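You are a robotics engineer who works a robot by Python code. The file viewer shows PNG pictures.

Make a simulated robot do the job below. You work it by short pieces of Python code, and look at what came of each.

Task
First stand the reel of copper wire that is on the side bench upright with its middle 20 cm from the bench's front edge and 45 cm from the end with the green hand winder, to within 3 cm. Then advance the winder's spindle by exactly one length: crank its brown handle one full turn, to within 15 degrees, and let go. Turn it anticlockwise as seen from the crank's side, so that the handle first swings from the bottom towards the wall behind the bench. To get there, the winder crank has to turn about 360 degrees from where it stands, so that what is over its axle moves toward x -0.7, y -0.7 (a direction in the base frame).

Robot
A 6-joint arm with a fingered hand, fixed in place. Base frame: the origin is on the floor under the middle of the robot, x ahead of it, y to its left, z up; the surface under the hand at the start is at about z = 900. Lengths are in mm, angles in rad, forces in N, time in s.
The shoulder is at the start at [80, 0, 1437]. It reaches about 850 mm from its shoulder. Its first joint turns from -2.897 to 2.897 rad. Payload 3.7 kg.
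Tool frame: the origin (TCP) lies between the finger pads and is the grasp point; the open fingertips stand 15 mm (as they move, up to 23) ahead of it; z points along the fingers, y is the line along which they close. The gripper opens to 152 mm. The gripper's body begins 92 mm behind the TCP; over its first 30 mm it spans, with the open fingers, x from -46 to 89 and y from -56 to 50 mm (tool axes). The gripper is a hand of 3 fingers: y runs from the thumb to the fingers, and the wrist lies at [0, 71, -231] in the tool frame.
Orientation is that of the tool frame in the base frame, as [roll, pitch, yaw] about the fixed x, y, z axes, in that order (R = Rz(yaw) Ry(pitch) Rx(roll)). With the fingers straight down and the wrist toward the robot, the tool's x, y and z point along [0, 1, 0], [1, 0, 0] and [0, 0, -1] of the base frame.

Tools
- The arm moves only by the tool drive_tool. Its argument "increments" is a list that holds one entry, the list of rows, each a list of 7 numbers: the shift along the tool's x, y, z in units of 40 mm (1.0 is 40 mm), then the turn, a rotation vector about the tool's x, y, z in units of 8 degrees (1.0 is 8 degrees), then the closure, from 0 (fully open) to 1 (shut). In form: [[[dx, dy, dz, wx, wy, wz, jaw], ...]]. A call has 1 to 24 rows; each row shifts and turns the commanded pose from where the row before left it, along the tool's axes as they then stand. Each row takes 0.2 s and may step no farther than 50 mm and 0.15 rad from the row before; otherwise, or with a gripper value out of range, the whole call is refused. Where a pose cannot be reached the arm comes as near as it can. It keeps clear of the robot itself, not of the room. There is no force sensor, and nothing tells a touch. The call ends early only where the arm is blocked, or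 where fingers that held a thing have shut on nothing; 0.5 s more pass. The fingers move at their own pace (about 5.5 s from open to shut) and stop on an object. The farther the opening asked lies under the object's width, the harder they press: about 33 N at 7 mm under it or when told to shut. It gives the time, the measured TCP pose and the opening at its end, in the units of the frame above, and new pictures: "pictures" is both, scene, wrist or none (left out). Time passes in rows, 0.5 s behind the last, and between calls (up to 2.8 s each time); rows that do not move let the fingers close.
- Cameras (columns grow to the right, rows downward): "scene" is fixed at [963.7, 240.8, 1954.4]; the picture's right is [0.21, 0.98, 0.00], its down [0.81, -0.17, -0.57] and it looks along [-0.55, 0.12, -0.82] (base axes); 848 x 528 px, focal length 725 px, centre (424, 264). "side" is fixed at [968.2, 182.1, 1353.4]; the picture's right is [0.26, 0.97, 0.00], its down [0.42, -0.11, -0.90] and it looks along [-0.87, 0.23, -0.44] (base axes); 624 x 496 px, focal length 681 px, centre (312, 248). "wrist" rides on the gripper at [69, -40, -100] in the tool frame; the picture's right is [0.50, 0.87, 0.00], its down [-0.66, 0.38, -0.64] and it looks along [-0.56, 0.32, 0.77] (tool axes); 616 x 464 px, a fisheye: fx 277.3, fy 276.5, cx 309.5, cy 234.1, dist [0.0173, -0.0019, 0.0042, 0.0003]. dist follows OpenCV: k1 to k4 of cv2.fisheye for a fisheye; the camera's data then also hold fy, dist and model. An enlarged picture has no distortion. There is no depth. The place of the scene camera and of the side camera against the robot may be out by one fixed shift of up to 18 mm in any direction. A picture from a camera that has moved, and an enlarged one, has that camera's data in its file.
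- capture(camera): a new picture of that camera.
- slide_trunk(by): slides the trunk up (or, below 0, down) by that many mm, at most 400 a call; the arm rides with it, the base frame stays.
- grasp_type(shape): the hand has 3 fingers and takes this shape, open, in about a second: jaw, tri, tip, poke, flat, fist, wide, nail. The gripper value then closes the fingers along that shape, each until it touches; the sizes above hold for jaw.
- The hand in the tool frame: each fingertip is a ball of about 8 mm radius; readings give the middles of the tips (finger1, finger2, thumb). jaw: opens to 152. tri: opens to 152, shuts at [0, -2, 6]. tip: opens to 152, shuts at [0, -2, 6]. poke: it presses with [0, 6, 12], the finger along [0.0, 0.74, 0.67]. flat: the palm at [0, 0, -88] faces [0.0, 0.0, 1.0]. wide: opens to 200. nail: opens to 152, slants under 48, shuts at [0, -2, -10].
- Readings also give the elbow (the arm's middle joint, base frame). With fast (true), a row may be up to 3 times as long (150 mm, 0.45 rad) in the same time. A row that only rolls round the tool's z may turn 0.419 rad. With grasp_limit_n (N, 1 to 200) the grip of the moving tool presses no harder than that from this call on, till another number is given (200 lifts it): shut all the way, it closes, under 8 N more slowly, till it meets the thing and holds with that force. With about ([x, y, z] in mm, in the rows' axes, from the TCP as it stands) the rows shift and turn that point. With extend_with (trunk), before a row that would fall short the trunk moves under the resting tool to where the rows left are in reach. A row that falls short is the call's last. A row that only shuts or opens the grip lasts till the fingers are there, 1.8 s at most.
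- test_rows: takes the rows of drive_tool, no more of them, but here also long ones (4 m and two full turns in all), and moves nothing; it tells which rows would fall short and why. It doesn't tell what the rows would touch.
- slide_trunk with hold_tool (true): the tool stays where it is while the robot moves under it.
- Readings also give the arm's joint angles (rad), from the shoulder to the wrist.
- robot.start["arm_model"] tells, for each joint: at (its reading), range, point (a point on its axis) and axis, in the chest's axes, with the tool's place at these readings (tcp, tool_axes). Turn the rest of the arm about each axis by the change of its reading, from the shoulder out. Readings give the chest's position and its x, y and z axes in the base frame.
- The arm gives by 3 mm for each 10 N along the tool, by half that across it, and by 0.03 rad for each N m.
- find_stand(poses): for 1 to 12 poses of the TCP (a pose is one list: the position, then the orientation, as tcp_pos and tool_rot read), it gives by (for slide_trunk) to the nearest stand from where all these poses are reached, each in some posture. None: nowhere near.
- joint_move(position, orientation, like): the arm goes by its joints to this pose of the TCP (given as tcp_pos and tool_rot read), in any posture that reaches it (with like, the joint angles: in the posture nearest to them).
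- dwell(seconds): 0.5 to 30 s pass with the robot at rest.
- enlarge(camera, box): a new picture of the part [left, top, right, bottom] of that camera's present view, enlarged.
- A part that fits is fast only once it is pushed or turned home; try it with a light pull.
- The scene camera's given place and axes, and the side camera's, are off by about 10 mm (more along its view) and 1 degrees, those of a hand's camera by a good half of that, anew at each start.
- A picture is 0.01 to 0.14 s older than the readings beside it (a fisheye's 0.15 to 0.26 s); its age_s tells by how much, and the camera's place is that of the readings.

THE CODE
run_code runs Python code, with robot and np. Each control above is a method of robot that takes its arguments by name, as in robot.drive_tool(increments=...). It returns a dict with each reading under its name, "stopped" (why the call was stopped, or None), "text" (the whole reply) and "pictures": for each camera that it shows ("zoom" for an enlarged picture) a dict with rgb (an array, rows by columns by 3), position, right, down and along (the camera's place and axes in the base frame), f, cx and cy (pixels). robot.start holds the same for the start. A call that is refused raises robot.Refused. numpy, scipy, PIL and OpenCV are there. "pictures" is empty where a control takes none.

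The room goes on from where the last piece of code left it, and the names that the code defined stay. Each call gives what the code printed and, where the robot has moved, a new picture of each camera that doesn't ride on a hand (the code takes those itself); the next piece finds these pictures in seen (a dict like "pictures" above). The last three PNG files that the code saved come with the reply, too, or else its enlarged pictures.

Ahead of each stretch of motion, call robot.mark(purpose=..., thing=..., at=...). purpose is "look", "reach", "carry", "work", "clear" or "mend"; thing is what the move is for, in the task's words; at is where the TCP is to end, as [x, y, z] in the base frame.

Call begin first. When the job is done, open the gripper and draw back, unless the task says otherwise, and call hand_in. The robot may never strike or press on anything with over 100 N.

Request:
begin()

```text
The code runs in /workdir/runs/start0.
time_s: 0.0
tcp_pos: [437.7, 408.1, 1075.8]
tool_rot: [3.14, -0.001, 1.571]
width: 151.9
shape: jaw
fingertips: [[72.7, 41.7, 6.1], [-72.5, 41.5, 6.3], [-0.1, -83.7, 5.8]]
joint angles: [-0.761, 1.225, 0.0, 0.293, 0.511, -2.011, 0.864]
elbow: [319.3, 228.8, 1355.8]
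trunk travel left (down, up): [-798.0, 42.0]
chest position: [-0.4, 0.1, 1437.2]
chest axes: [[1.0, 0.0, 0.0], [0.0, 1.0, -0.0002], [0.0, 0.0002, 1.0]]
at 0 s; pictures: scene, side
```

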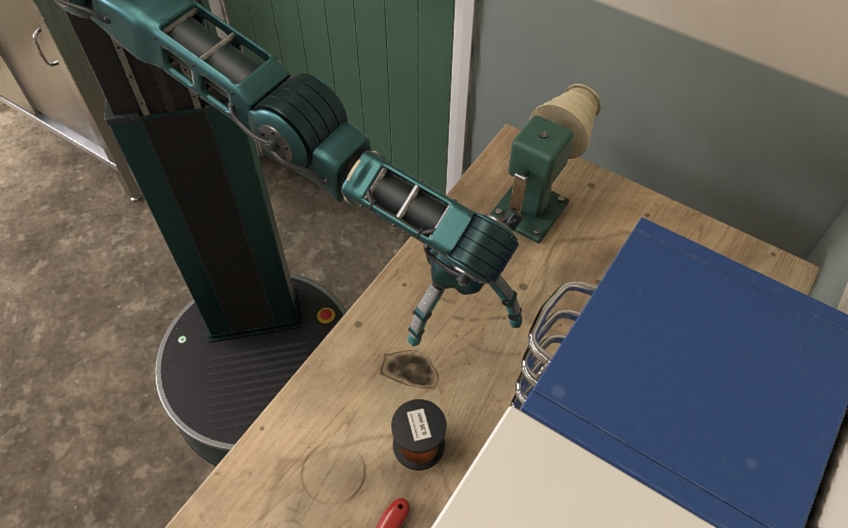

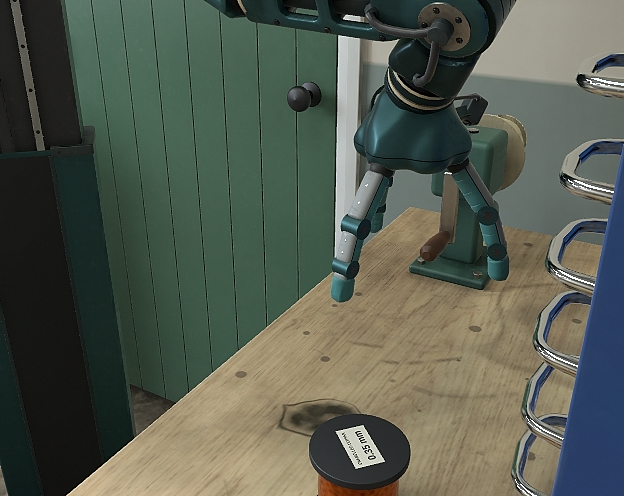

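```python
import json
from PIL import Image
s=robot.start
print({k:(v if k not in('pictures',) else None) for k,v in s.items()})
for k,p in s['pictures'].items():
    print(k,{a:b for a,b in p.items() if a!='rgb'})
w=robot.capture(camera='wrist')
pw=w['pictures']['wrist']
print({a:b for a,b in pw.items() if a!='rgb'})
Image.fromarray(pw['rgb']).resize((1232,928),Image.LANCZOS).save('w0.png')
Image.fromarray(s['pictures']['scene']['rgb']).resize((1696,1056),Image.LANCZOS).save('s0.png')
Image.fromarray(s['pictures']['side']['rgb']).resize((1248,992),Image.LANCZOS).save('d0.png')
```

```text
{'stopped': None, 'text': 'time_s: 0.0\ntcp_pos: [437.7, 408.1, 1075.8]\ntool_rot: [3.14, -0.001, 1.571]\nwidth: 151.9\nshape: jaw\nfingertips: [[72.7, 41.7, 6.1], [-72.5, 41.5, 6.3], [-0.1, -83.7, 5.8]]\njoint angles: [-0.761, 1.225, 0.0, 0.293, 0.511, -2.011, 0.864]\nelbow: [319.3, 228.8, 1355.8]\ntrunk travel left (down, up): [-798.0, 42.0]\nchest position: [-0.4, 0.1, 1437.2]\nchest axes: [[1.0, 0.0, 0.0], [0.0, 1.0, -0.0002], [0.0, 0.0002, 1.0]]', 'time_s': 0.0, 'tcp_pos': [437.7, 408.1, 1075.8], 'tool_rot': [3.14, -0.001, 1.571], 'width': 151.9, 'shape': 'jaw', 'fingertips': [[72.7, 41.7, 6.1], [-72.5, 41.5, 6.3], [-0.1, -83.7, 5.8]], 'joint angles': [-0.761, 1.225, 0.0, 0.293, 0.511, -2.011, 0.864], 'elbow': [319.3, 228.8, 1355.8], 'trunk travel left (down, up)': [-798.0, 42.0], 'chest position': [-0.4, 0.1, 1437.2], 'chest axes': [[1.0, 0.0, 0.0], [0.0, 1.0, -0.0002], [0.0, 0.0002, 1.0]], 'pictures': None, 'arm_model': {'at': [-0.76027, 1.22557, 0.0, 0.29322, 0.51156, -2.0101, 0.86394], 'range': [[-2.86234, 2.86234], [-1.15192, 2.16421], [0.0, 0.0], [0.03491, 2.56563], [-2.86234, 2.86234], [-2.00713, 0.95993], [-3.00197, 3.00197]], 'point': [[80.0, -0.2, 98.3], [80.0, -0.2, 0.1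], [149.8, 66.2, -34.6], [321.3, 229.3, -82.4], [380.5, 285.7, -121.8], [509.3, 408.2, -131.0], [464.3, 408.2, -184.7]], 'axis': [[0.0, 0.0002, -1.0], [0.6892, -0.7246, -0.0001], [0.0, 0.0, 0.0], [0.6892, -0.7246, -0.0001], [0.7236, 0.6883, -0.0519], [0.5825, -0.6493, -0.4889], [-0.6428, 0.0002, -0.7661]], 'slides': [False, False, False, False, False, False, False], 'tcp': [438.6, 408.2, -361.6], 'tool_axes': [[-0.0001, 1.0, 0.0002], [1.0, 0.0001, 0.0], [0.0, 0.0002, -1.0]]}}
scene {'position': array([ 963.7,  240.8, 1954.4]), 'right': array([0.2079, 0.9781, 0.    ]), 'down': array([ 0.8057, -0.1713, -0.5671]), 'along': array([-0.5547,  0.1179, -0.8237]), 'f': 725.3, 'cx': 424.0, 'cy': 264.0, 'age_s': 0.098}
wrist {'position': array([ 399.8,  477.5, 1175.2]), 'right': array([ 8.662e-01,  4.997e-01, -3.000e-04]), 'down': array([ 0.3827, -0.6629,  0.6435]), 'along': array([ 0.3214, -0.5575, -0.7655]), 'f': 277.3, 'cx': 309.5, 'cy': 234.1, 'fy': 276.5, 'dist': array([ 0.0173, -0.0019,  0.0042,  0.0003]), 'model': 'fisheye', 'age_s': 0.199}
side {'position': array([ 968.2,  182.1, 1353.4]), 'right': array([0.26  , 0.9656, 0.    ]), 'down': array([ 0.4229, -0.1139, -0.899 ]), 'along': array([-0.8681,  0.2337, -0.438 ]), 'f': 681.4, 'cx': 312.0, 'cy': 248.0, 'age_s': 0.097}
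{'position': array([ 399.8,  477.5, 1175.2]), 'right': array([ 8.662e-01,  4.997e-01, -3.000e-04]), 'down': array([ 0.3827, -0.6629,  0.6435]), 'along': array([ 0.3214, -0.5575, -0.7655]), 'f': 277.3, 'cx': 309.5, 'cy': 234.1, 'fy': 276.5, 'dist': array([ 0.0173, -0.0019,  0.0042,  0.0003]), 'model': 'fisheye', 'age_s': 0.199}
at 0 s; pictures: w0.png, s0.png, d0.png
```

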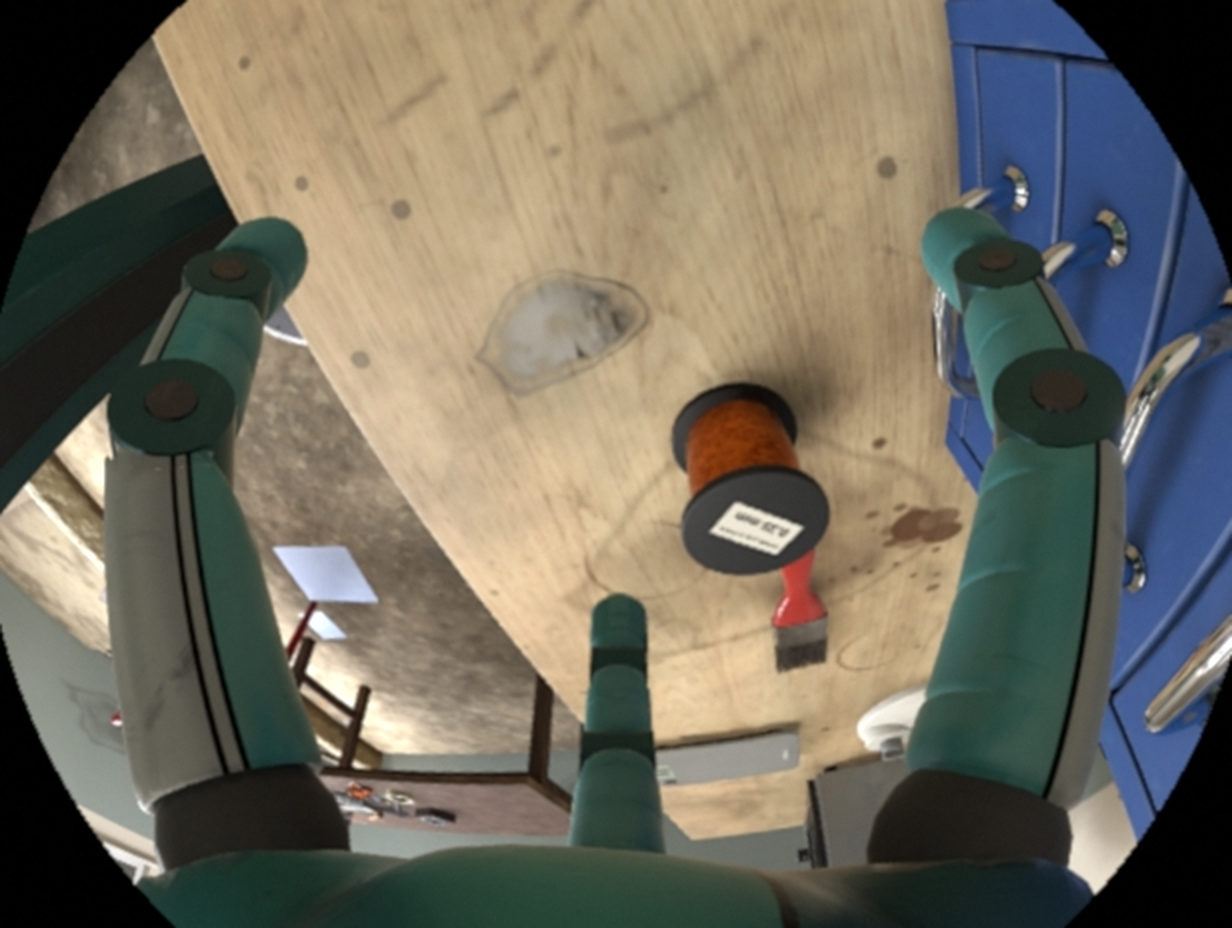

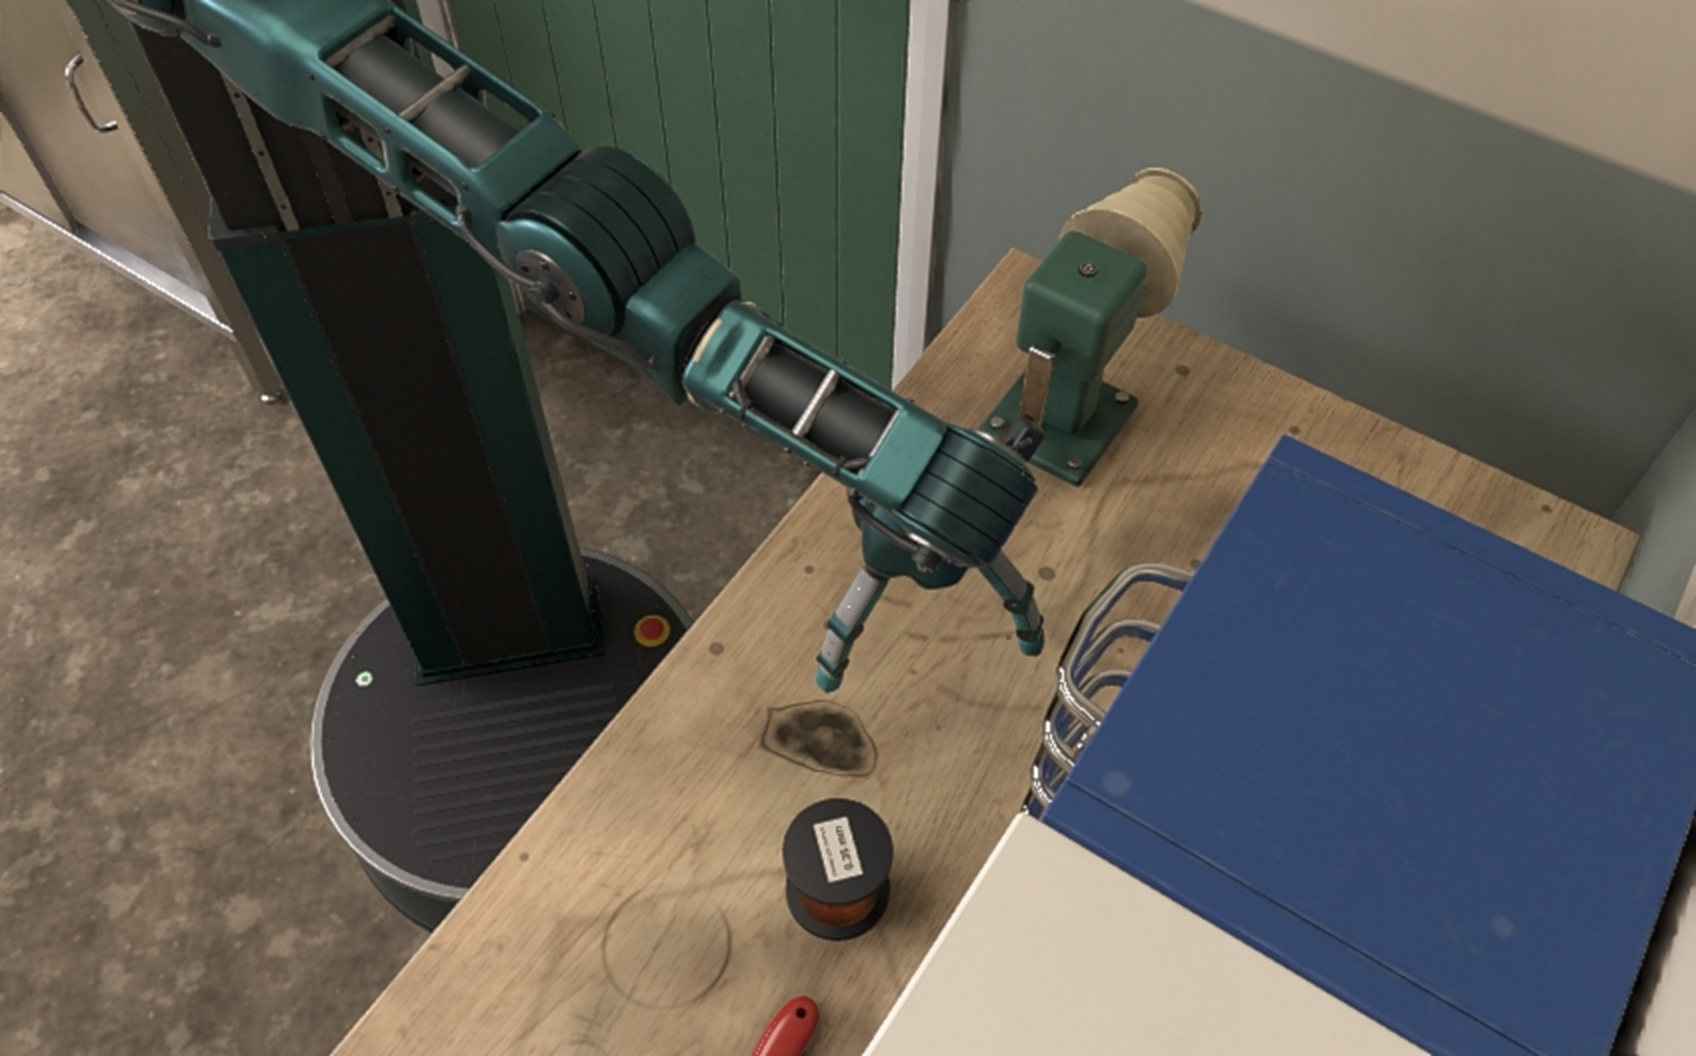

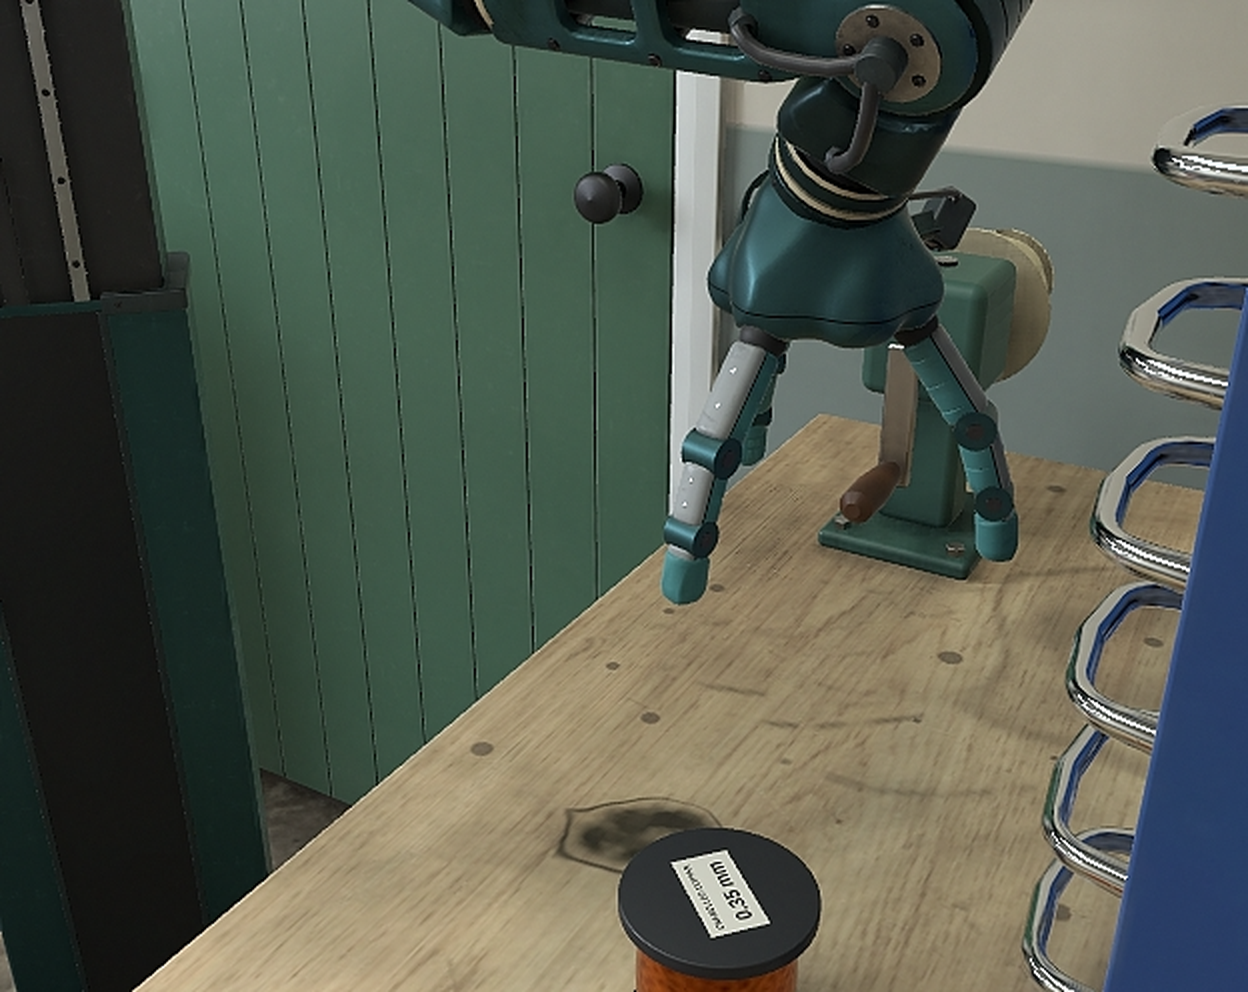

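```python
import cv2
from scipy.spatial.transform import Rotation as Rot
P0={'scene':s['pictures']['scene'],'side':s['pictures']['side'],'wrist':pw}
def ray(p,u,v):
    if p.get('model')=='fisheye':
        K=np.array([[p['f'],0,p['cx']],[0,p['fy'],p['cy']],[0,0,1.]])
        x,y=cv2.fisheye.undistortPoints(np.array([[[u,v]]],float),K,np.array(p['dist'],float))[0,0]
    else:
        x,y=(u-p['cx'])/p['f'],(v-p['cy'])/p['f']
    d=np.array(p['right'])*x+np.array(p['down'])*y+np.array(p['along'])
    return np.array(p['position'],float),d/np.linalg.norm(d)
def onz(p,u,v,z):
    o,d=ray(p,u,v); return o+d*(z-o[2])/d[2]
def proj(p,X):
    d=np.array(X,float)-p['position']
    c=np.array([d@p['right'],d@p['down'],d@p['along']])
    if p.get('model')=='fisheye':
        r=np.hypot(c[0],c[1]); th=np.arctan2(r,c[2]); k=p['dist']
        td=th*(1+k[0]*th**2+k[1]*th**4+k[2]*th**6+k[3]*th**8)
        return np.array([p['cx']+p['f']*td*c[0]/r,p['cy']+p['fy']*td*c[1]/r])
    return np.array([p['cx']+p['f']*c[0]/c[2],p['cy']+p['f']*c[1]/c[2]])
def tri(rs):
    A=np.zeros((3,3));b=np.zeros(3)
    for o,d in rs:
        M=np.eye(3)-np.outer(d,d);A+=M;b+=M@o
    X=np.linalg.solve(A,b)
    return X,[np.linalg.norm(np.cross(X-o,d)) for o,d in rs]
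Z={}
def zoom(name,cam,box):
    z=robot.enlarge(camera=cam,box=box)['pictures']['zoom']; Z[name]=z
    Image.fromarray(z['rgb']).save(name+'.png'); print(name,z['rgb'].shape,{a:b for a,b in z.items() if a!='rgb'})
    return z
zoom('a1','scene',[470,70,630,250])
zoom('a2','side',[390,100,550,300])
zoom('a3','scene',[370,380,470,480])
```

```text
a1 (528, 848, 3) {'position': array([ 963.7,  240.8, 1954.4]), 'right': array([0.2079, 0.9781, 0.    ]), 'down': array([ 0.8057, -0.1713, -0.5671]), 'along': array([-0.5547,  0.1179, -0.8237]), 'f': 2127.6, 'cx': 54.4, 'cy': 569.1, 'age_s': 0.098}
a2 (496, 624, 3) {'position': array([ 968.2,  182.1, 1353.4]), 'right': array([0.26  , 0.9656, 0.    ]), 'down': array([ 0.4229, -0.1139, -0.899 ]), 'along': array([-0.8681,  0.2337, -0.438 ]), 'f': 1689.8, 'cx': -79.8, 'cy': 367.0, 'age_s': 0.097}
a3 (528, 848, 3) {'position': array([ 963.7,  240.8, 1954.4]), 'right': array([0.2079, 0.9781, 0.    ]), 'down': array([ 0.8057, -0.1713, -0.5671]), 'along': array([-0.5547,  0.1179, -0.8237]), 'f': 3829.8, 'cx': 445.1, 'cy': -612.5, 'age_s': 0.098}
at 0 s; pictures: a1.png, a2.png, a3.png
```

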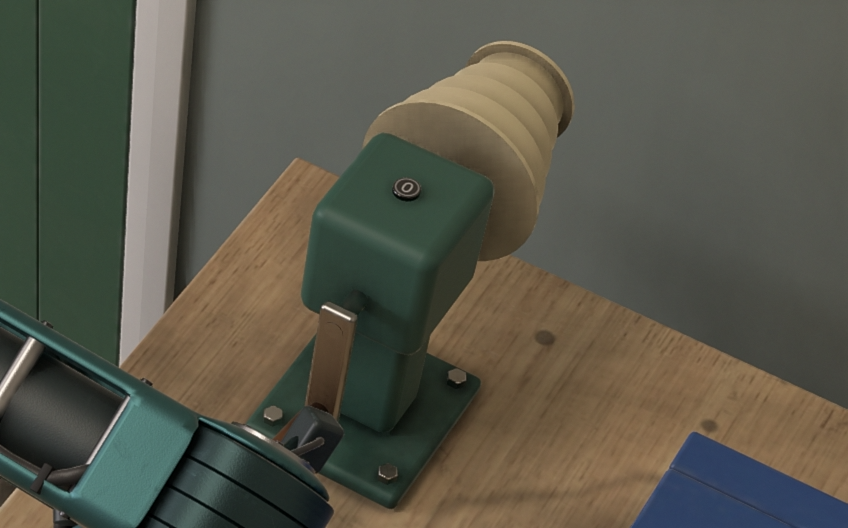

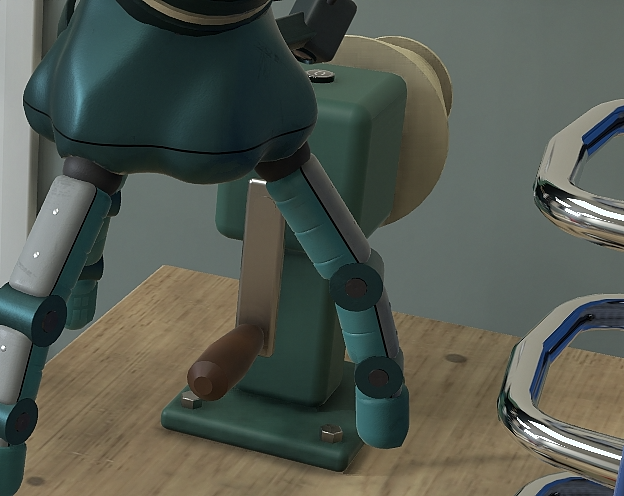

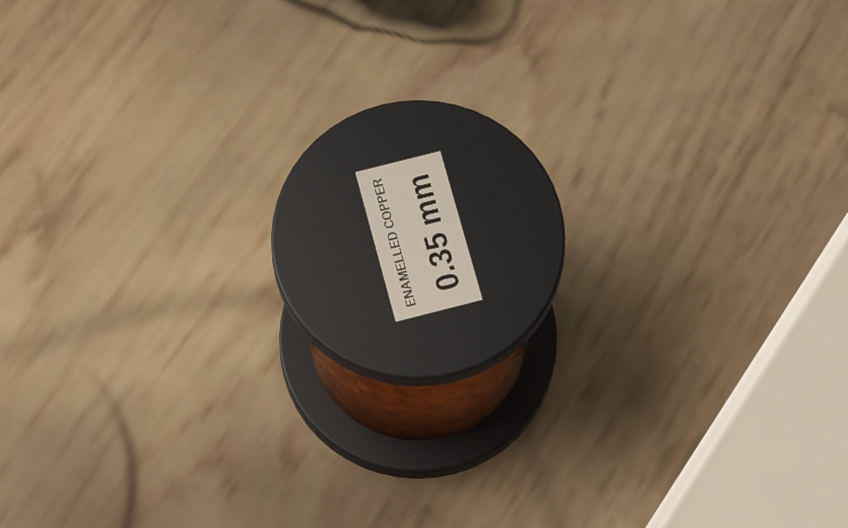

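```python
np.set_printoptions(precision=1,suppress=True)
pts={'scene':[(716,649),(809,569),(1046,573),(1183,371),(1295,429),(1546,509),(524,857),(1014,249),(1640,536),(330,1056),(769,709)],
'side':[(482,748),(650,717),(612,665),(670,610),(716,588),(950,657),(1055,489),(1153,642),(820,414),(133,992),(567,810)],
'wrist':[(360,359),(401,209),(301,184),(244,63),(887,167),(879,442),(494,593),(476,357),(155,38),(540,672)]}
for c in pts:
    for u,v in pts[c]:
        print(c,(u,v),onz(P0[c],u/2,v/2,900))
zoom('b1','scene',[390,270,540,360])
zoom('b2','side',[320,190,520,320])
zoom('b3','side',[260,370,430,496])
```

```text
scene (716, 649) [350.7 258.5 900. ]
scene (809, 569) [288.8 349.7 900. ]
scene (1046, 573) [335.4 549.2 900. ]
scene (1183, 371) [142.3 741.9 900. ]
scene (1295, 429) [230.8 819.7 900. ]
scene (1546, 509) [ 362.8 1003.9  900. ]
scene (524, 857) [500.5  86.4 900. ]
scene (1014, 249) [-48.3 628.5 900. ]
scene (1640, 536) [ 406.7 1071.   900. ]
scene (330, 1056) [620.1 -59.8 900. ]
scene (769, 709) [415.  291.8 900. ]
side (482, 748) [355.2 266.2 900. ]
side (650, 717) [351.1 363.6 900. ]
side (612, 665) [293.3 356.3 900. ]
side (670, 610) [240.3 408.9 900. ]
side (716, 588) [220.9 446.9 900. ]
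side (950, 657) [338.4 558.  900. ]
side (1055, 489) [143.8 746.7 900. ]
side (1153, 642) [355.6 688.1 900. ]
side (820, 414) [-42.9 630.2 900. ]
side (133, 992) [489.5  89.9 900. ]
side (567, 810) [418.9 299.5 900. ]
wrist (360, 359) [338.3 273.8 900. ]
wrist (401, 209) [332.8 371.4 900. ]
wrist (301, 184) [273.8 362.7 900. ]
wrist (244, 63) [218.  414.3 900. ]
wrist (887, 167) [532.9 517.  900. ]
wrist (879, 442) [654.5 383.9 900. ]
wrist (494, 593) [493.2 107.  900. ]
wrist (476, 357) [403.  308.3 900. ]
wrist (155, 38) [151.4 413.5 900. ]
wrist (540, 672) [581.2   3.  900. ]
b1 (528, 848, 3) {'position': array([ 963.7,  240.8, 1954.4]), 'right': array([0.2, 1. , 0. ]), 'down': array([ 0.8, -0.2, -0.6]), 'along': array([-0.6,  0.1, -0.8]), 'f': 4100.6, 'cx': 192.2, 'cy': -24.3, 'age_s': 0.098}
b2 (496, 624, 3) {'position': array([ 968.2,  182.1, 1353.4]), 'right': array([0.3, 1. , 0. ]), 'down': array([ 0.4, -0.1, -0.9]), 'along': array([-0.9,  0.2, -0.4]), 'f': 2125.9, 'cx': -25.0, 'cy': 226.2, 'age_s': 0.097}
b3 (496, 624, 3) {'position': array([ 968.2,  182.1, 1353.4]), 'right': array([0.3, 1. , 0. ]), 'down': array([ 0.4, -0.1, -0.9]), 'along': array([-0.9,  0.2, -0.4]), 'f': 2501.0, 'cx': 190.9, 'cy': -414.3, 'age_s': 0.097}
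at 0 s; pictures: b1.png, b2.png, b3.png
```

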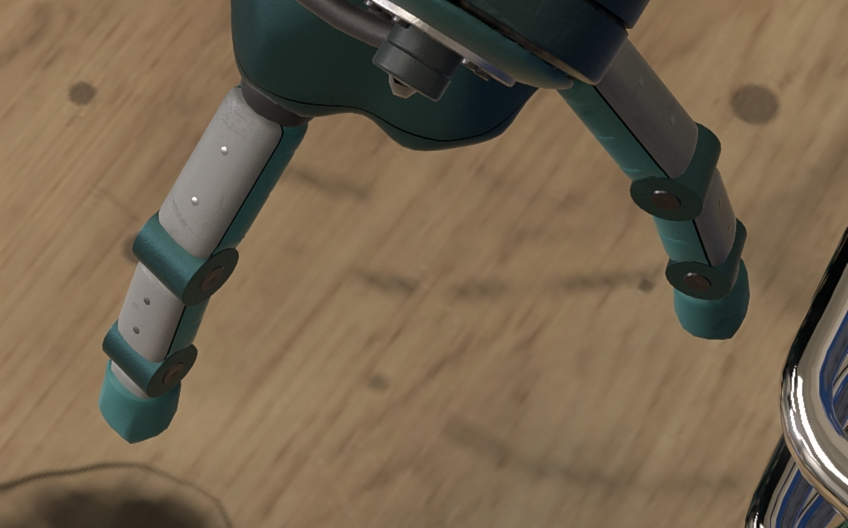

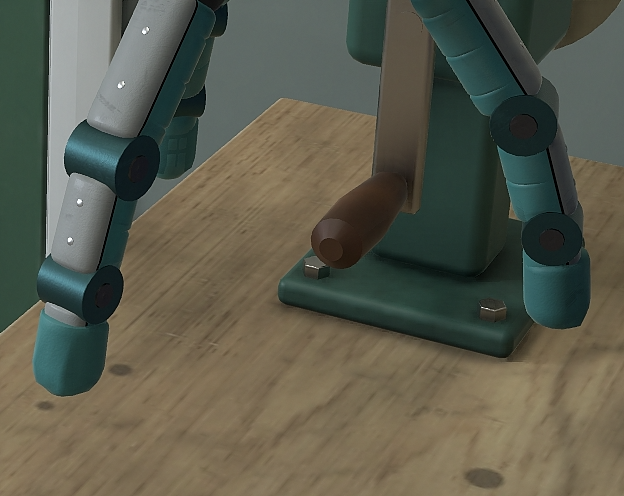

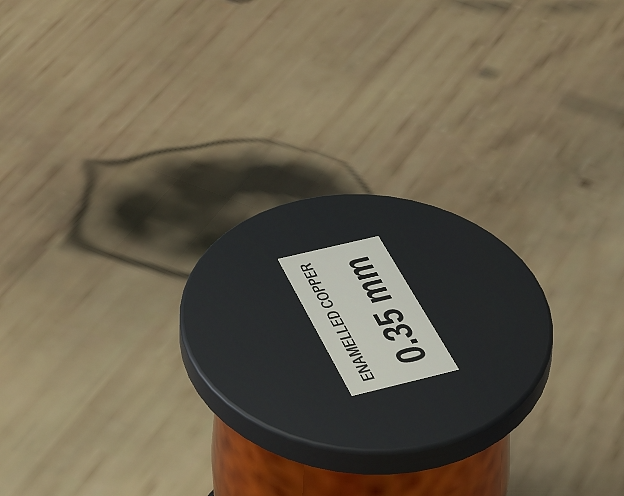

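```python
zoom('c1','wrist',[320,180,430,300])
zoom('c2','wrist',[100,10,260,200])
zoom('c3','side',[220,270,500,400])
```

```text
c1 (616, 616, 3) {'position': array([ 399.8,  477.5, 1175.2]), 'right': array([ 0.9,  0.5, -0. ]), 'down': array([ 0.4, -0.7,  0.6]), 'along': array([ 0.3, -0.6, -0.8]), 'f': 1312.8, 'cx': -26.6, 'cy': 276.6, 'age_s': 0.199}
c2 (616, 616, 3) {'position': array([ 399.8,  477.5, 1175.2]), 'right': array([ 0.9,  0.5, -0. ]), 'down': array([ 0.4, -0.7,  0.6]), 'along': array([ 0.3, -0.6, -0.8]), 'f': 493.9, 'cx': 668.3, 'cy': 677.6, 'age_s': 0.199}
c3 (496, 624, 3) {'position': array([ 968.2,  182.1, 1353.4]), 'right': array([0.3, 1. , 0. ]), 'down': array([ 0.4, -0.1, -0.9]), 'along': array([-0.9,  0.2, -0.4]), 'f': 1518.5, 'cx': 205.0, 'cy': 54.1, 'age_s': 0.097}
at 0 s; pictures: c1.png, c2.png, c3.png
```

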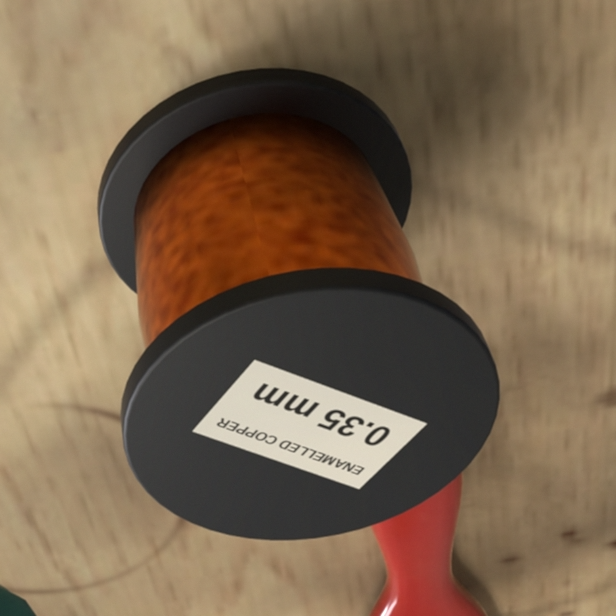

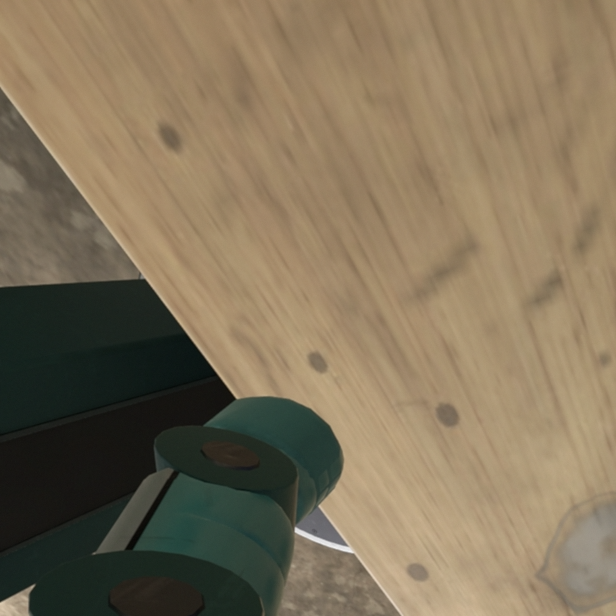

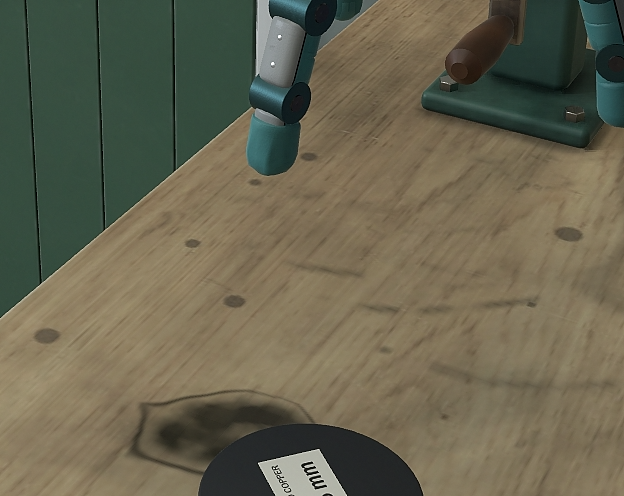

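```python
from scipy.optimize import least_squares
Z['S0']=P0['scene'];Z['D0']=P0['side'];Z['W0']=P0['wrist']
camof={'a1':'scene','a3':'scene','b1':'scene','S0':'scene','a2':'side','b2':'side','b3':'side','c3':'side','D0':'side','c1':'wrist','c2':'wrist','W0':'wrist'}
def Rm(r): return Rot.from_euler('xyz',r).as_matrix()
obs={
'L1':[('a3',355.5,171.5),('b3',278,259),('c1',192,431)],
'L2':[('a3',440.5,151),('b3',379,236),('c1',254,360)],
'L3':[('a3',482.5,299.5),('b3',459,370),('c1',427,423)],
'L4':[('a3',395.5,321.5),('b3',353,396),('c1',360,489)],
'K1':[('S0',358,324.5),('c3',46.5,336),('c2',417,572)],
'K2':[('c3',234.5,301),('c2',447,414.5)],
'K3':[('b1',81.5,93),('c3',192.5,243.5),('c2',317.5,362)],
'K4':[('c3',255,182.5),('c2',170,137)],
'K5':[('b1',754.5,104),('c3',568.5,234)],
'K6':[('a1',544.5,338),('a2',455.5,358)],
'K7':[('b1',646,285),('c3',531,304)],
'K8':[('b1',378,382),('c3',385,350),('c2',603,360)],
'K9':[('S0',262,428.5),('W0',247,296.5)],
'KC':[('a1',296,158),('a2',163,265),('b2',281,98)],
'B1':[('a1',273,413),('b2',316,263)],
'B2':[('a1',387.5,471),('b2',493,305)],
'CN':[('a1',407,187),('a2',319,74)],
'T1':[('b1',711,305),('b2',556,299),('W0',478.5,122.5)],
'T2':[('b1',138,408),('b2',69,364),('W0',309.5,310)],
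'T3':[('b2',176,158),('W0',135,126)],
}
R0=Rm(s['tool_rot']);p0=np.array(s['tcp_pos'])
known={'T%d'%(i+1):p0+R0@np.array(t) for i,t in enumerate(s['fingertips'])}
for k in known:
    for n,u,v in obs[k]: print(k,n,(u,v),proj(Z[n],known[k]))
cams=['scene','side','wrist']
CP={c:np.zeros(6) for c in cams}
def corr(p,cam,cp=None):
    x=(cp or CP)[cam]
    A=np.array([p['right'],p['down'],p['along']]).T
    A2=A@Rot.from_rotvec(x[3:]).as_matrix()
    q=dict(p);q['position']=np.array(p['position'])+A@x[:3];q['right'],q['down'],q['along']=A2.T
    return q
def C(n): return corr(Z[n],camof[n])
def BA(verbose=True):
    global CP,PT,ZT
    names=list(obs)
    X0=[known[k] if k in known else tri([ray(C(n),u,v) for n,u,v in obs[k]])[0] for k in names]
    x0=np.concatenate([np.concatenate([CP[c] for c in cams]),[900],np.ravel(X0)])
    def res(x,show=False):
        cp={c:x[6*i:6*i+6] for i,c in enumerate(cams)};zt=x[18];X=x[19:].reshape(-1,3);r=[]
        cc={n:corr(Z[n],camof[n],cp) for n in set(o[0] for k in names for o in obs[k])}
        for c in cams:
            r+=list(cp[c][:3]/(4 if c=='wrist' else 12));r+=list(cp[c][3:]/(0.008 if c=='wrist' else 0.015))
        r.append((zt-900)/10)
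        for k,Xk in zip(names,X):
            if k[0]=='K': r.append((Xk[2]-zt)/0.3)
            if k in known: r+=list((Xk-known[k])/1.0)
            for n,u,v in obs[k]:
                p=cc[n];dist=np.linalg.norm(Xk-p['position'])
                sig=max(1.0,(1.5 if k in known else 0.4)*p['f']/dist)
                e=proj(p,Xk)-[u,v]; r+=list(e/sig)
                if show: print(k,n,Xk,e*dist/p['f'])
        return np.array(r)
    sol=least_squares(res,x0,x_scale='jac',loss='soft_l1',f_scale=2)
    x=sol.x;CP={c:x[6*i:6*i+6] for i,c in enumerate(cams)};ZT=x[18];PT=dict(zip(names,x[19:].reshape(-1,3)))
    if verbose: res(x,True)
    for c in cams: print(c,CP[c][:3],np.degrees(CP[c][3:]).round(2).tolist())
    print('zt',ZT,'cost',sol.cost)
BA()
```

```text
T1 b1 (711, 305) [728.3 256.9]
T1 b2 (556, 299) [529.7 275. ]
T1 W0 (478.5, 122.5) [470.3 144.4]
T2 b1 (138, 408) [159.7 362.9]
T2 b2 (69, 364) [ 51.7 338.8]
T2 W0 (309.5, 310) [306.5 315.9]
T3 b2 (176, 158) [149.9 134.7]
T3 W0 (135, 126) [142.2 146.1]
L1 a3 [546.3 311.2 981. ] [0.  0.1]
L1 b3 [546.3 311.2 981. ] [ 0. -0.]
L1 c1 [546.3 311.2 981. ] [-0.1  0. ]
L2 a3 [544.8 335.  981.1] [-0.1  0. ]
L2 b3 [544.8 335.  981.1] [-0. -0.]
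L2 c1 [544.8 335.  981.1] [ 0.1 -0.1]
L3 a3 [588.4 337.9 980.8] [-0.  0.]
L3 b3 [588.4 337.9 980.8] [ 0.1 -0. ]
L3 c1 [588.4 337.9 980.8] [-0.1  0. ]
L4 a3 [590.1 314.2 980.9] [0.2 0. ]
L4 b3 [590.1 314.2 980.9] [-0.1  0. ]
L4 c1 [590.1 314.2 980.9] [-0.1  0.1]
K1 S0 [341.1 263.8 901.3] [-0.  -0.4]
K1 c3 [341.1 263.8 901.3] [0.1 0. ]
K1 c2 [341.1 263.8 901.3] [-0.   0.1]
K2 c3 [336.1 361.8 901.3] [0.1 0.2]
K2 c2 [336.1 361.8 901.3] [-0.1  0. ]
K3 b1 [277.8 354.3 901.3] [-0.  -0.1]
K3 c3 [277.8 354.3 901.3] [0.  0.1]
K3 c2 [277.8 354.3 901.3] [0. 0.]
K4 c3 [222.9 406.  901.3] [ 0.1 -0.2]
K4 c2 [222.9 406.  901.3] [0.  0.1]
K5 b1 [321.1 557.  901.3] [-0. -0.]
K5 c3 [321.1 557.  901.3] [ 0.1 -0. ]
K6 a1 [120.4 747.8 901.3] [-0.  -0.1]
K6 a2 [120.4 747.8 901.3] [0.  0.2]
K7 b1 [377.2 507.7 901.3] [-0.1 -0.1]
K7 c3 [377.2 507.7 901.3] [0.1 0.1]
K8 b1 [394.4 421.7 901.4] [-0.2  0.1]
K8 c3 [394.4 421.7 901.4] [-0.  -0.1]
K8 c2 [394.4 421.7 901.4] [ 0.1 -0.3]
K9 S0 [495.2  93.5 901.3] [ 0.2 -0.4]
K9 W0 [495.2  93.5 901.3] [0.2 0.8]
KC a1 [-71.3 630.1 901.3] [0.  0.1]
KC a2 [-71.3 630.1 901.3] [ 0.2 -0. ]
KC b2 [-71.3 630.1 901.3] [-0.1 -0.1]
B1 a1 [162.9 551.3 920.4] [-0. -0.]
B1 b2 [162.9 551.3 920.4] [0. 0.]
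B2 a1 [221.2 609.4 920.6] [0.5 0.2]
B2 b2 [221.2 609.4 920.6] [-0.2 -0.1]
CN a1 [ 160.3  612.5 1103.5] [-0.1 -0. ]
CN a2 [ 160.3  612.5 1103.5] [0.1 0. ]
T1 b1 [ 479.1  480.9 1069.7] [-0.2 -0.2]
T1 b2 [ 479.1  480.9 1069.7] [0.1 0.3]
T1 W0 [ 479.1  480.9 1069.7] [0.5 0.6]
T2 b1 [ 479.6  335.2 1069.6] [ 0.2 -1.1]
T2 b2 [ 479.6  335.2 1069.6] [0.  0.2]
T2 W0 [ 479.6  335.2 1069.6] [ 0.2 -0.8]
T3 b2 [ 353.8  408.6 1069.9] [-1.7 -0.7]
T3 W0 [ 353.8  408.6 1069.9] [1.4 0.2]
scene [ 8.1 -4.1 -2. ] [0.34, -0.28, -0.9]
side [-0.3 -1.4  8.9] [0.49, -0.44, -0.11]
wrist [-0.4  5.7  6.8] [-0.48, -0.5, 0.16]
zt 901.3208405255759 cost 8.72020584457532
at 0 s; pictures: none, as the robot has not moved
```

```python
fe=[('D0',66.5,496),('c3',0,317),('c3',250,110),('S0',165,528),('S0',300,367),('a1',296,158),('a1',120,367),('c2',0,87),('c2',235,398),('c2',400,613)]
F=np.array([onz(C(n),u,v,ZT) for n,u,v in fe]);print(F)
ee=[('a1',296,158),('a1',515,257),('a1',848,409),('S0',820,268),('a2',520,337),('a2',238,281)]
E=np.array([onz(C(n),u,v,ZT) for n,u,v in ee]);print(E)
def line(Pn):
    c=Pn[:,:2].mean(0);_,_,V=np.linalg.svd(Pn[:,:2]-c);return c,V[0],(Pn[:,:2]-c)@V[1]
for Pn in (F,E):
    c,d,r=line(Pn);print(c,np.degrees(np.arctan2(d[1],d[0])),r)
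# reel
for n,l in (('a3',[(272,238),(565,238),(418,100),(418,377)]),('b3',[(180,320),(552,325),(345,194),(380,450)]),('c1',[(125,430),(498,395),(280,540),(360,287)])):
    q=np.array([onz(C(n),u,v,980.7) for u,v in l]);cc=np.mean([PT['L%d'%i] for i in (1,2,3,4)],0)
    print(n,cc,np.linalg.norm(q[:,:2]-cc[:2],axis=1))
zoom('e1','scene',[490,260,640,420])
zoom('e2','side',[480,30,624,330])
zoom('e3','side',[480,250,624,496])
```

```text
[[477.7  88.4 901.3]
 [319.2 243.5 901.3]
 [134.8 428.3 901.3]
 [618.5 -51.1 901.3]
 [402.2 160.6 901.3]
 [-71.4 630.1 901.3]
 [ 92.3 468.9 901.3]
 [170.4 390.4 901.3]
 [243.8 317.8 901.3]
 [337.5 227.5 901.3]]
[[ -71.4  630.1  901.3]
 [  47.7  751.4  901.3]
 [ 214.6  919.7  901.3]
 [ 382.6 1085.1  901.3]
 [ 102.2  804.6  901.3]
 [ -30.4  668.8  901.3]]
[272.5 290.4] 135.33868351510455 [ 0.6 -0.6  1.3  0.3 -1.2 -0.1  0.3 -0.7 -0.7  1. ]
[107.6 809.9] 45.168362466804524 [-0.1 -1.2 -1.5  1.1 -0.   1.7]
a3 [567.4 324.5 981. ] [39.5 39.5 39.4 39.4]
b3 [567.4 324.5 981. ] [39.8 39.3 39.4 39.2]
c1 [567.4 324.5 981. ] [39.2 39.1 38.6 39.7]
e1 (528, 848, 3) {'position': array([ 963.7,  240.8, 1954.4]), 'right': array([0.2, 1. , 0. ]), 'down': array([ 0.8, -0.2, -0.6]), 'along': array([-0.6,  0.1, -0.8]), 'f': 2393.6, 'cx': -41.3, 'cy': 13.2, 'age_s': 0.098}
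e2 (496, 624, 3) {'position': array([ 968.2,  182.1, 1353.4]), 'right': array([0.3, 1. , 0. ]), 'down': array([ 0.4, -0.1, -0.9]), 'along': array([-0.9,  0.2, -0.4]), 'f': 1126.5, 'cx': 108.2, 'cy': 360.4, 'age_s': 0.097}
e3 (496, 624, 3) {'position': array([ 968.2,  182.1, 1353.4]), 'right': array([0.3, 1. , 0. ]), 'down': array([ 0.4, -0.1, -0.9]), 'along': array([-0.9,  0.2, -0.4]), 'f': 1373.8, 'cx': -5.1, 'cy': -4.0, 'age_s': 0.097}
at 0 s; pictures: e1.png, e2.png, e3.png
```

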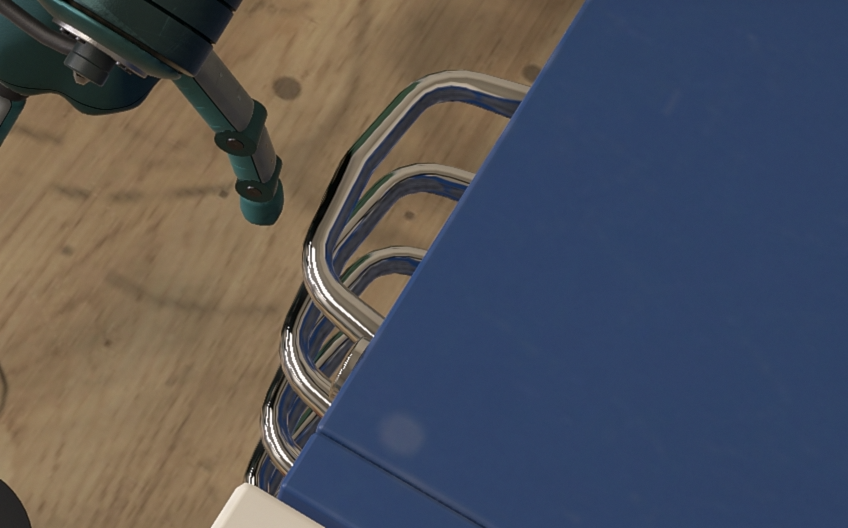

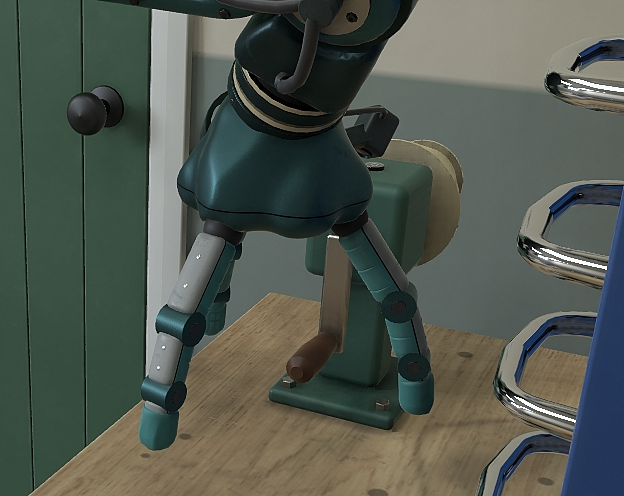

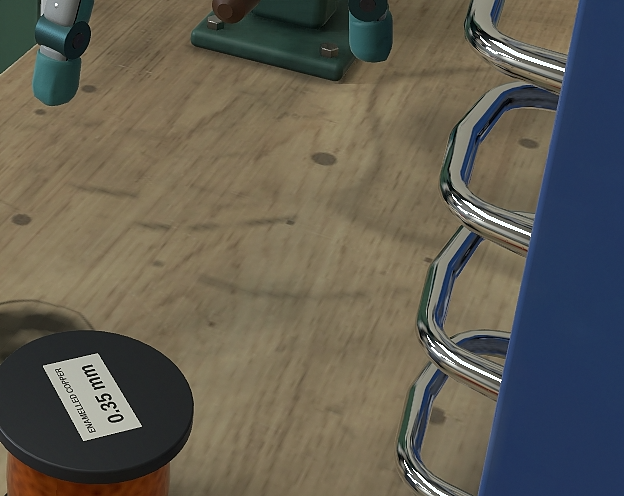

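```python
th=np.radians(-44.75)
ea=np.array([np.cos(th),np.sin(th),0]);eb=np.array([-np.sin(th),np.cos(th),0]);ez=np.array([0,0,1.])
O=np.array([-71.3,630.1,0]);RB=np.array([ea,eb,ez]).T
def toB(X): return (np.array(X)-O)@RB
def frB(x): return O+RB@np.array(x,float)
for k in PT: print(k,toB(PT[k]))
print('target',frB([450,200,ZT]))
def onpl(p,u,v,n,c):
    o,d=ray(p,u,v);return o+d*((c-(o-O)@n)/(d@n))
# chest base line in the wrist view
for u,v in ((947,5),(953,100),(958,195),(946,440),(975,487)): print('chest base',toB(onz(C('W0'),u/2,v/2,ZT)))
zoom('f1','side',[405,160,485,280])
zoom('f2','scene',[490,150,570,235])
zoom('f3','wrist',[440,40,616,400])
```

```text
L1 [663.1 208.3 981. ]
L2 [645.3 224.1 981.1]
L3 [674.2 256.9 980.8]
L4 [692.1 241.3 980.9]
K1 [550.8  30.1 901.3]
K2 [478.2  96.3 901.3]
K3 [442.1  49.9 901.3]
K4 [366.7  47.9 901.3]
K5 [330.1 224.3 901.3]
K6 [ 53.3 218.5 901.3]
K7 [404.7 228.8 901.3]
K8 [477.5 179.9 901.4]
K9 [780.1  17.8 901.3]
KC [ -0.    0.1 901.3]
B1 [221.8 108.9 920.4]
B2 [222.3 191.2 920.6]
CN [ 176.9  150.5 1103.5]
T1 [ 495.9  281.6 1069.7]
T2 [ 598.8  178.4 1069.6]
T3 [ 457.9  142.  1069.9]
target [389.1 455.3 901.3]
chest base [438.2 383.1 901.3]
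chest base [487.2 380.1 901.3]
chest base [538.8 380.  901.3]
chest base [709.7 381.  901.3]
chest base [765.4 414.4 901.3]
f1 (496, 624, 3) {'position': array([ 968.2,  182.1, 1353.4]), 'right': array([0.3, 1. , 0. ]), 'down': array([ 0.4, -0.1, -0.9]), 'along': array([-0.9,  0.2, -0.4]), 'f': 2816.3, 'cx': -237.7, 'cy': 363.7, 'age_s': 0.097}
f2 (528, 848, 3) {'position': array([ 963.7,  240.8, 1954.4]), 'right': array([0.2, 1. , 0. ]), 'down': array([ 0.8, -0.2, -0.6]), 'along': array([-0.6,  0.1, -0.8]), 'f': 4505.6, 'cx': -234.4, 'cy': 708.1, 'age_s': 0.098}
f3 (616, 616, 3) {'position': array([ 399.8,  477.5, 1175.2]), 'right': array([ 0.9,  0.5, -0. ]), 'down': array([ 0.4, -0.7,  0.6]), 'along': array([ 0.3, -0.6, -0.8]), 'f': 143.6, 'cx': 307.8, 'cy': 307.8, 'age_s': 0.199}
at 0 s; pictures: f1.png, f2.png, f3.png
```

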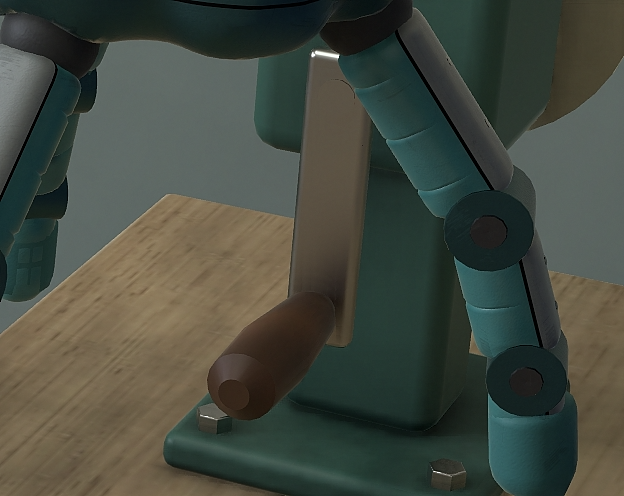

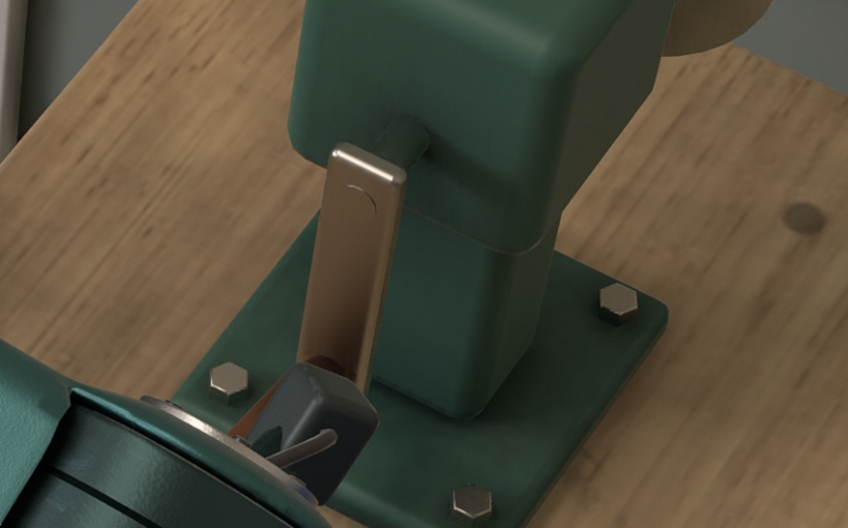

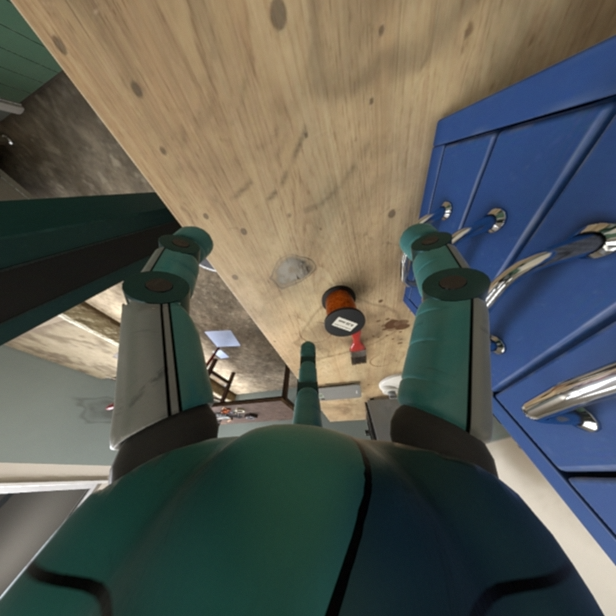

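```python
camof.update(e1='scene',e2='side',e3='side',f1='side',f2='scene',f3='wrist')
def T(*l):
    X,r=tri([ray(C(n),u,v) for n,u,v in l]);return toB(X),np.round(r,1)
print('axle',T(('f1',340,93),('f2',360,201)))
print('arm top left',T(('f1',313,54),('f2',336,153)))
for nm,u,v in (('handle end',233,394),('handle root',312,315),('axle',340,93),('arm bottom',318,343)):
    print(nm,toB(onpl(C('f1'),u,v,eb,150.3)))
print('chest corner',toB(onz(C('f3'),438,121,ZT)))
print('chest top',toB(onpl(C('S0'),642,218,eb,380)),toB(onpl(C('S0'),522,410,eb,380)))
print('top handle near corner',T(('e1',316,262),('e2',552,80)))
print('2nd handle near corner',T(('e1',290,345),('e2',552,80)))
print('2nd handle near corner',T(('e1',290,345),('e2',525,243)))
print('3 handle near corner',T(('e1',270,420),('e2',503,392)))
for b in (300,320,340,360,380): print('cabinet',toB(onpl(C('S0'),512,407,eb,b)),toB(onpl(C('S0'),431,528,eb,b)))
for b in (300,340,380):
  for u,v in ((490,400),(616,535),(525,410),(545,500)): print(b,(u,v),toB(onpl(C('f3'),u,v,eb,b)))
print(toB(C('S0')['position']),toB(C('D0')['position']),toB(C('W0')['position']),toB([80,0,1437]))
```

```text
axle (array([ 249.8,  152. , 1052.9]), array([0.1, 0.1]))
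arm top left (array([ 246.9,  141.5, 1062.8]), array([0.3, 0.3]))
handle end [320.5 150.3 979.4]
handle root [252.6 150.3 978.6]
axle [ 244.9  150.3 1051. ]
arm bottom [243.9 150.3 965.2]
chest corner [436.4 382.4 901.3]
chest top [ 422.4  380.  1298.2] [ 705.9  380.  1291.2]
top handle near corner (array([ 618.2,  344.6, 1268.3]), array([2., 2.]))
2nd handle near corner (array([ 653. ,  351.6, 1274.9]), array([3.6, 3.6]))
2nd handle near corner (array([ 618.1,  343.9, 1207.3]), array([1.2, 1.2]))
3 handle near corner (array([ 616.7,  344. , 1143.6]), array([0.5, 0.5]))
cabinet [472.6 300.  756.1] [735.5 300.  792. ]
cabinet [539.8 320.  908.5] [769.4 320.  939.8]
cabinet [ 607.   340.  1060.8] [ 803.3  340.  1087.6]
cabinet [ 674.2  360.  1213.2] [ 837.2  360.  1235.4]
cabinet [ 741.4  380.  1365.5] [ 871.1  380.  1383.2]
300 (490, 400) [ 575.8  300.  1143.2]
300 (616, 535) [ 570.4  300.  1186.7]
300 (525, 410) [ 559.6  300.  1152.3]
300 (545, 500) [ 593.5  300.  1180.8]
340 (490, 400) [ 638.9  340.  1127.9]
340 (616, 535) [ 630.8  340.  1193.3]
340 (525, 410) [ 614.5  340.  1141.5]
340 (545, 500) [ 665.6  340.  1184.3]
380 (490, 400) [ 702.   380.  1112.6]
380 (616, 535) [ 691.2  380.  1199.9]
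380 (525, 410) [ 669.5  380.  1130.7]
380 (545, 500) [ 737.7  380.  1187.9]
[1002.9  457.8 1958.4] [1046.3  409.1 1350.8] [ 450.4  220.5 1173.7] [ 551.1 -341.  1437. ]
at 0 s; pictures: none, as the robot has not moved
```

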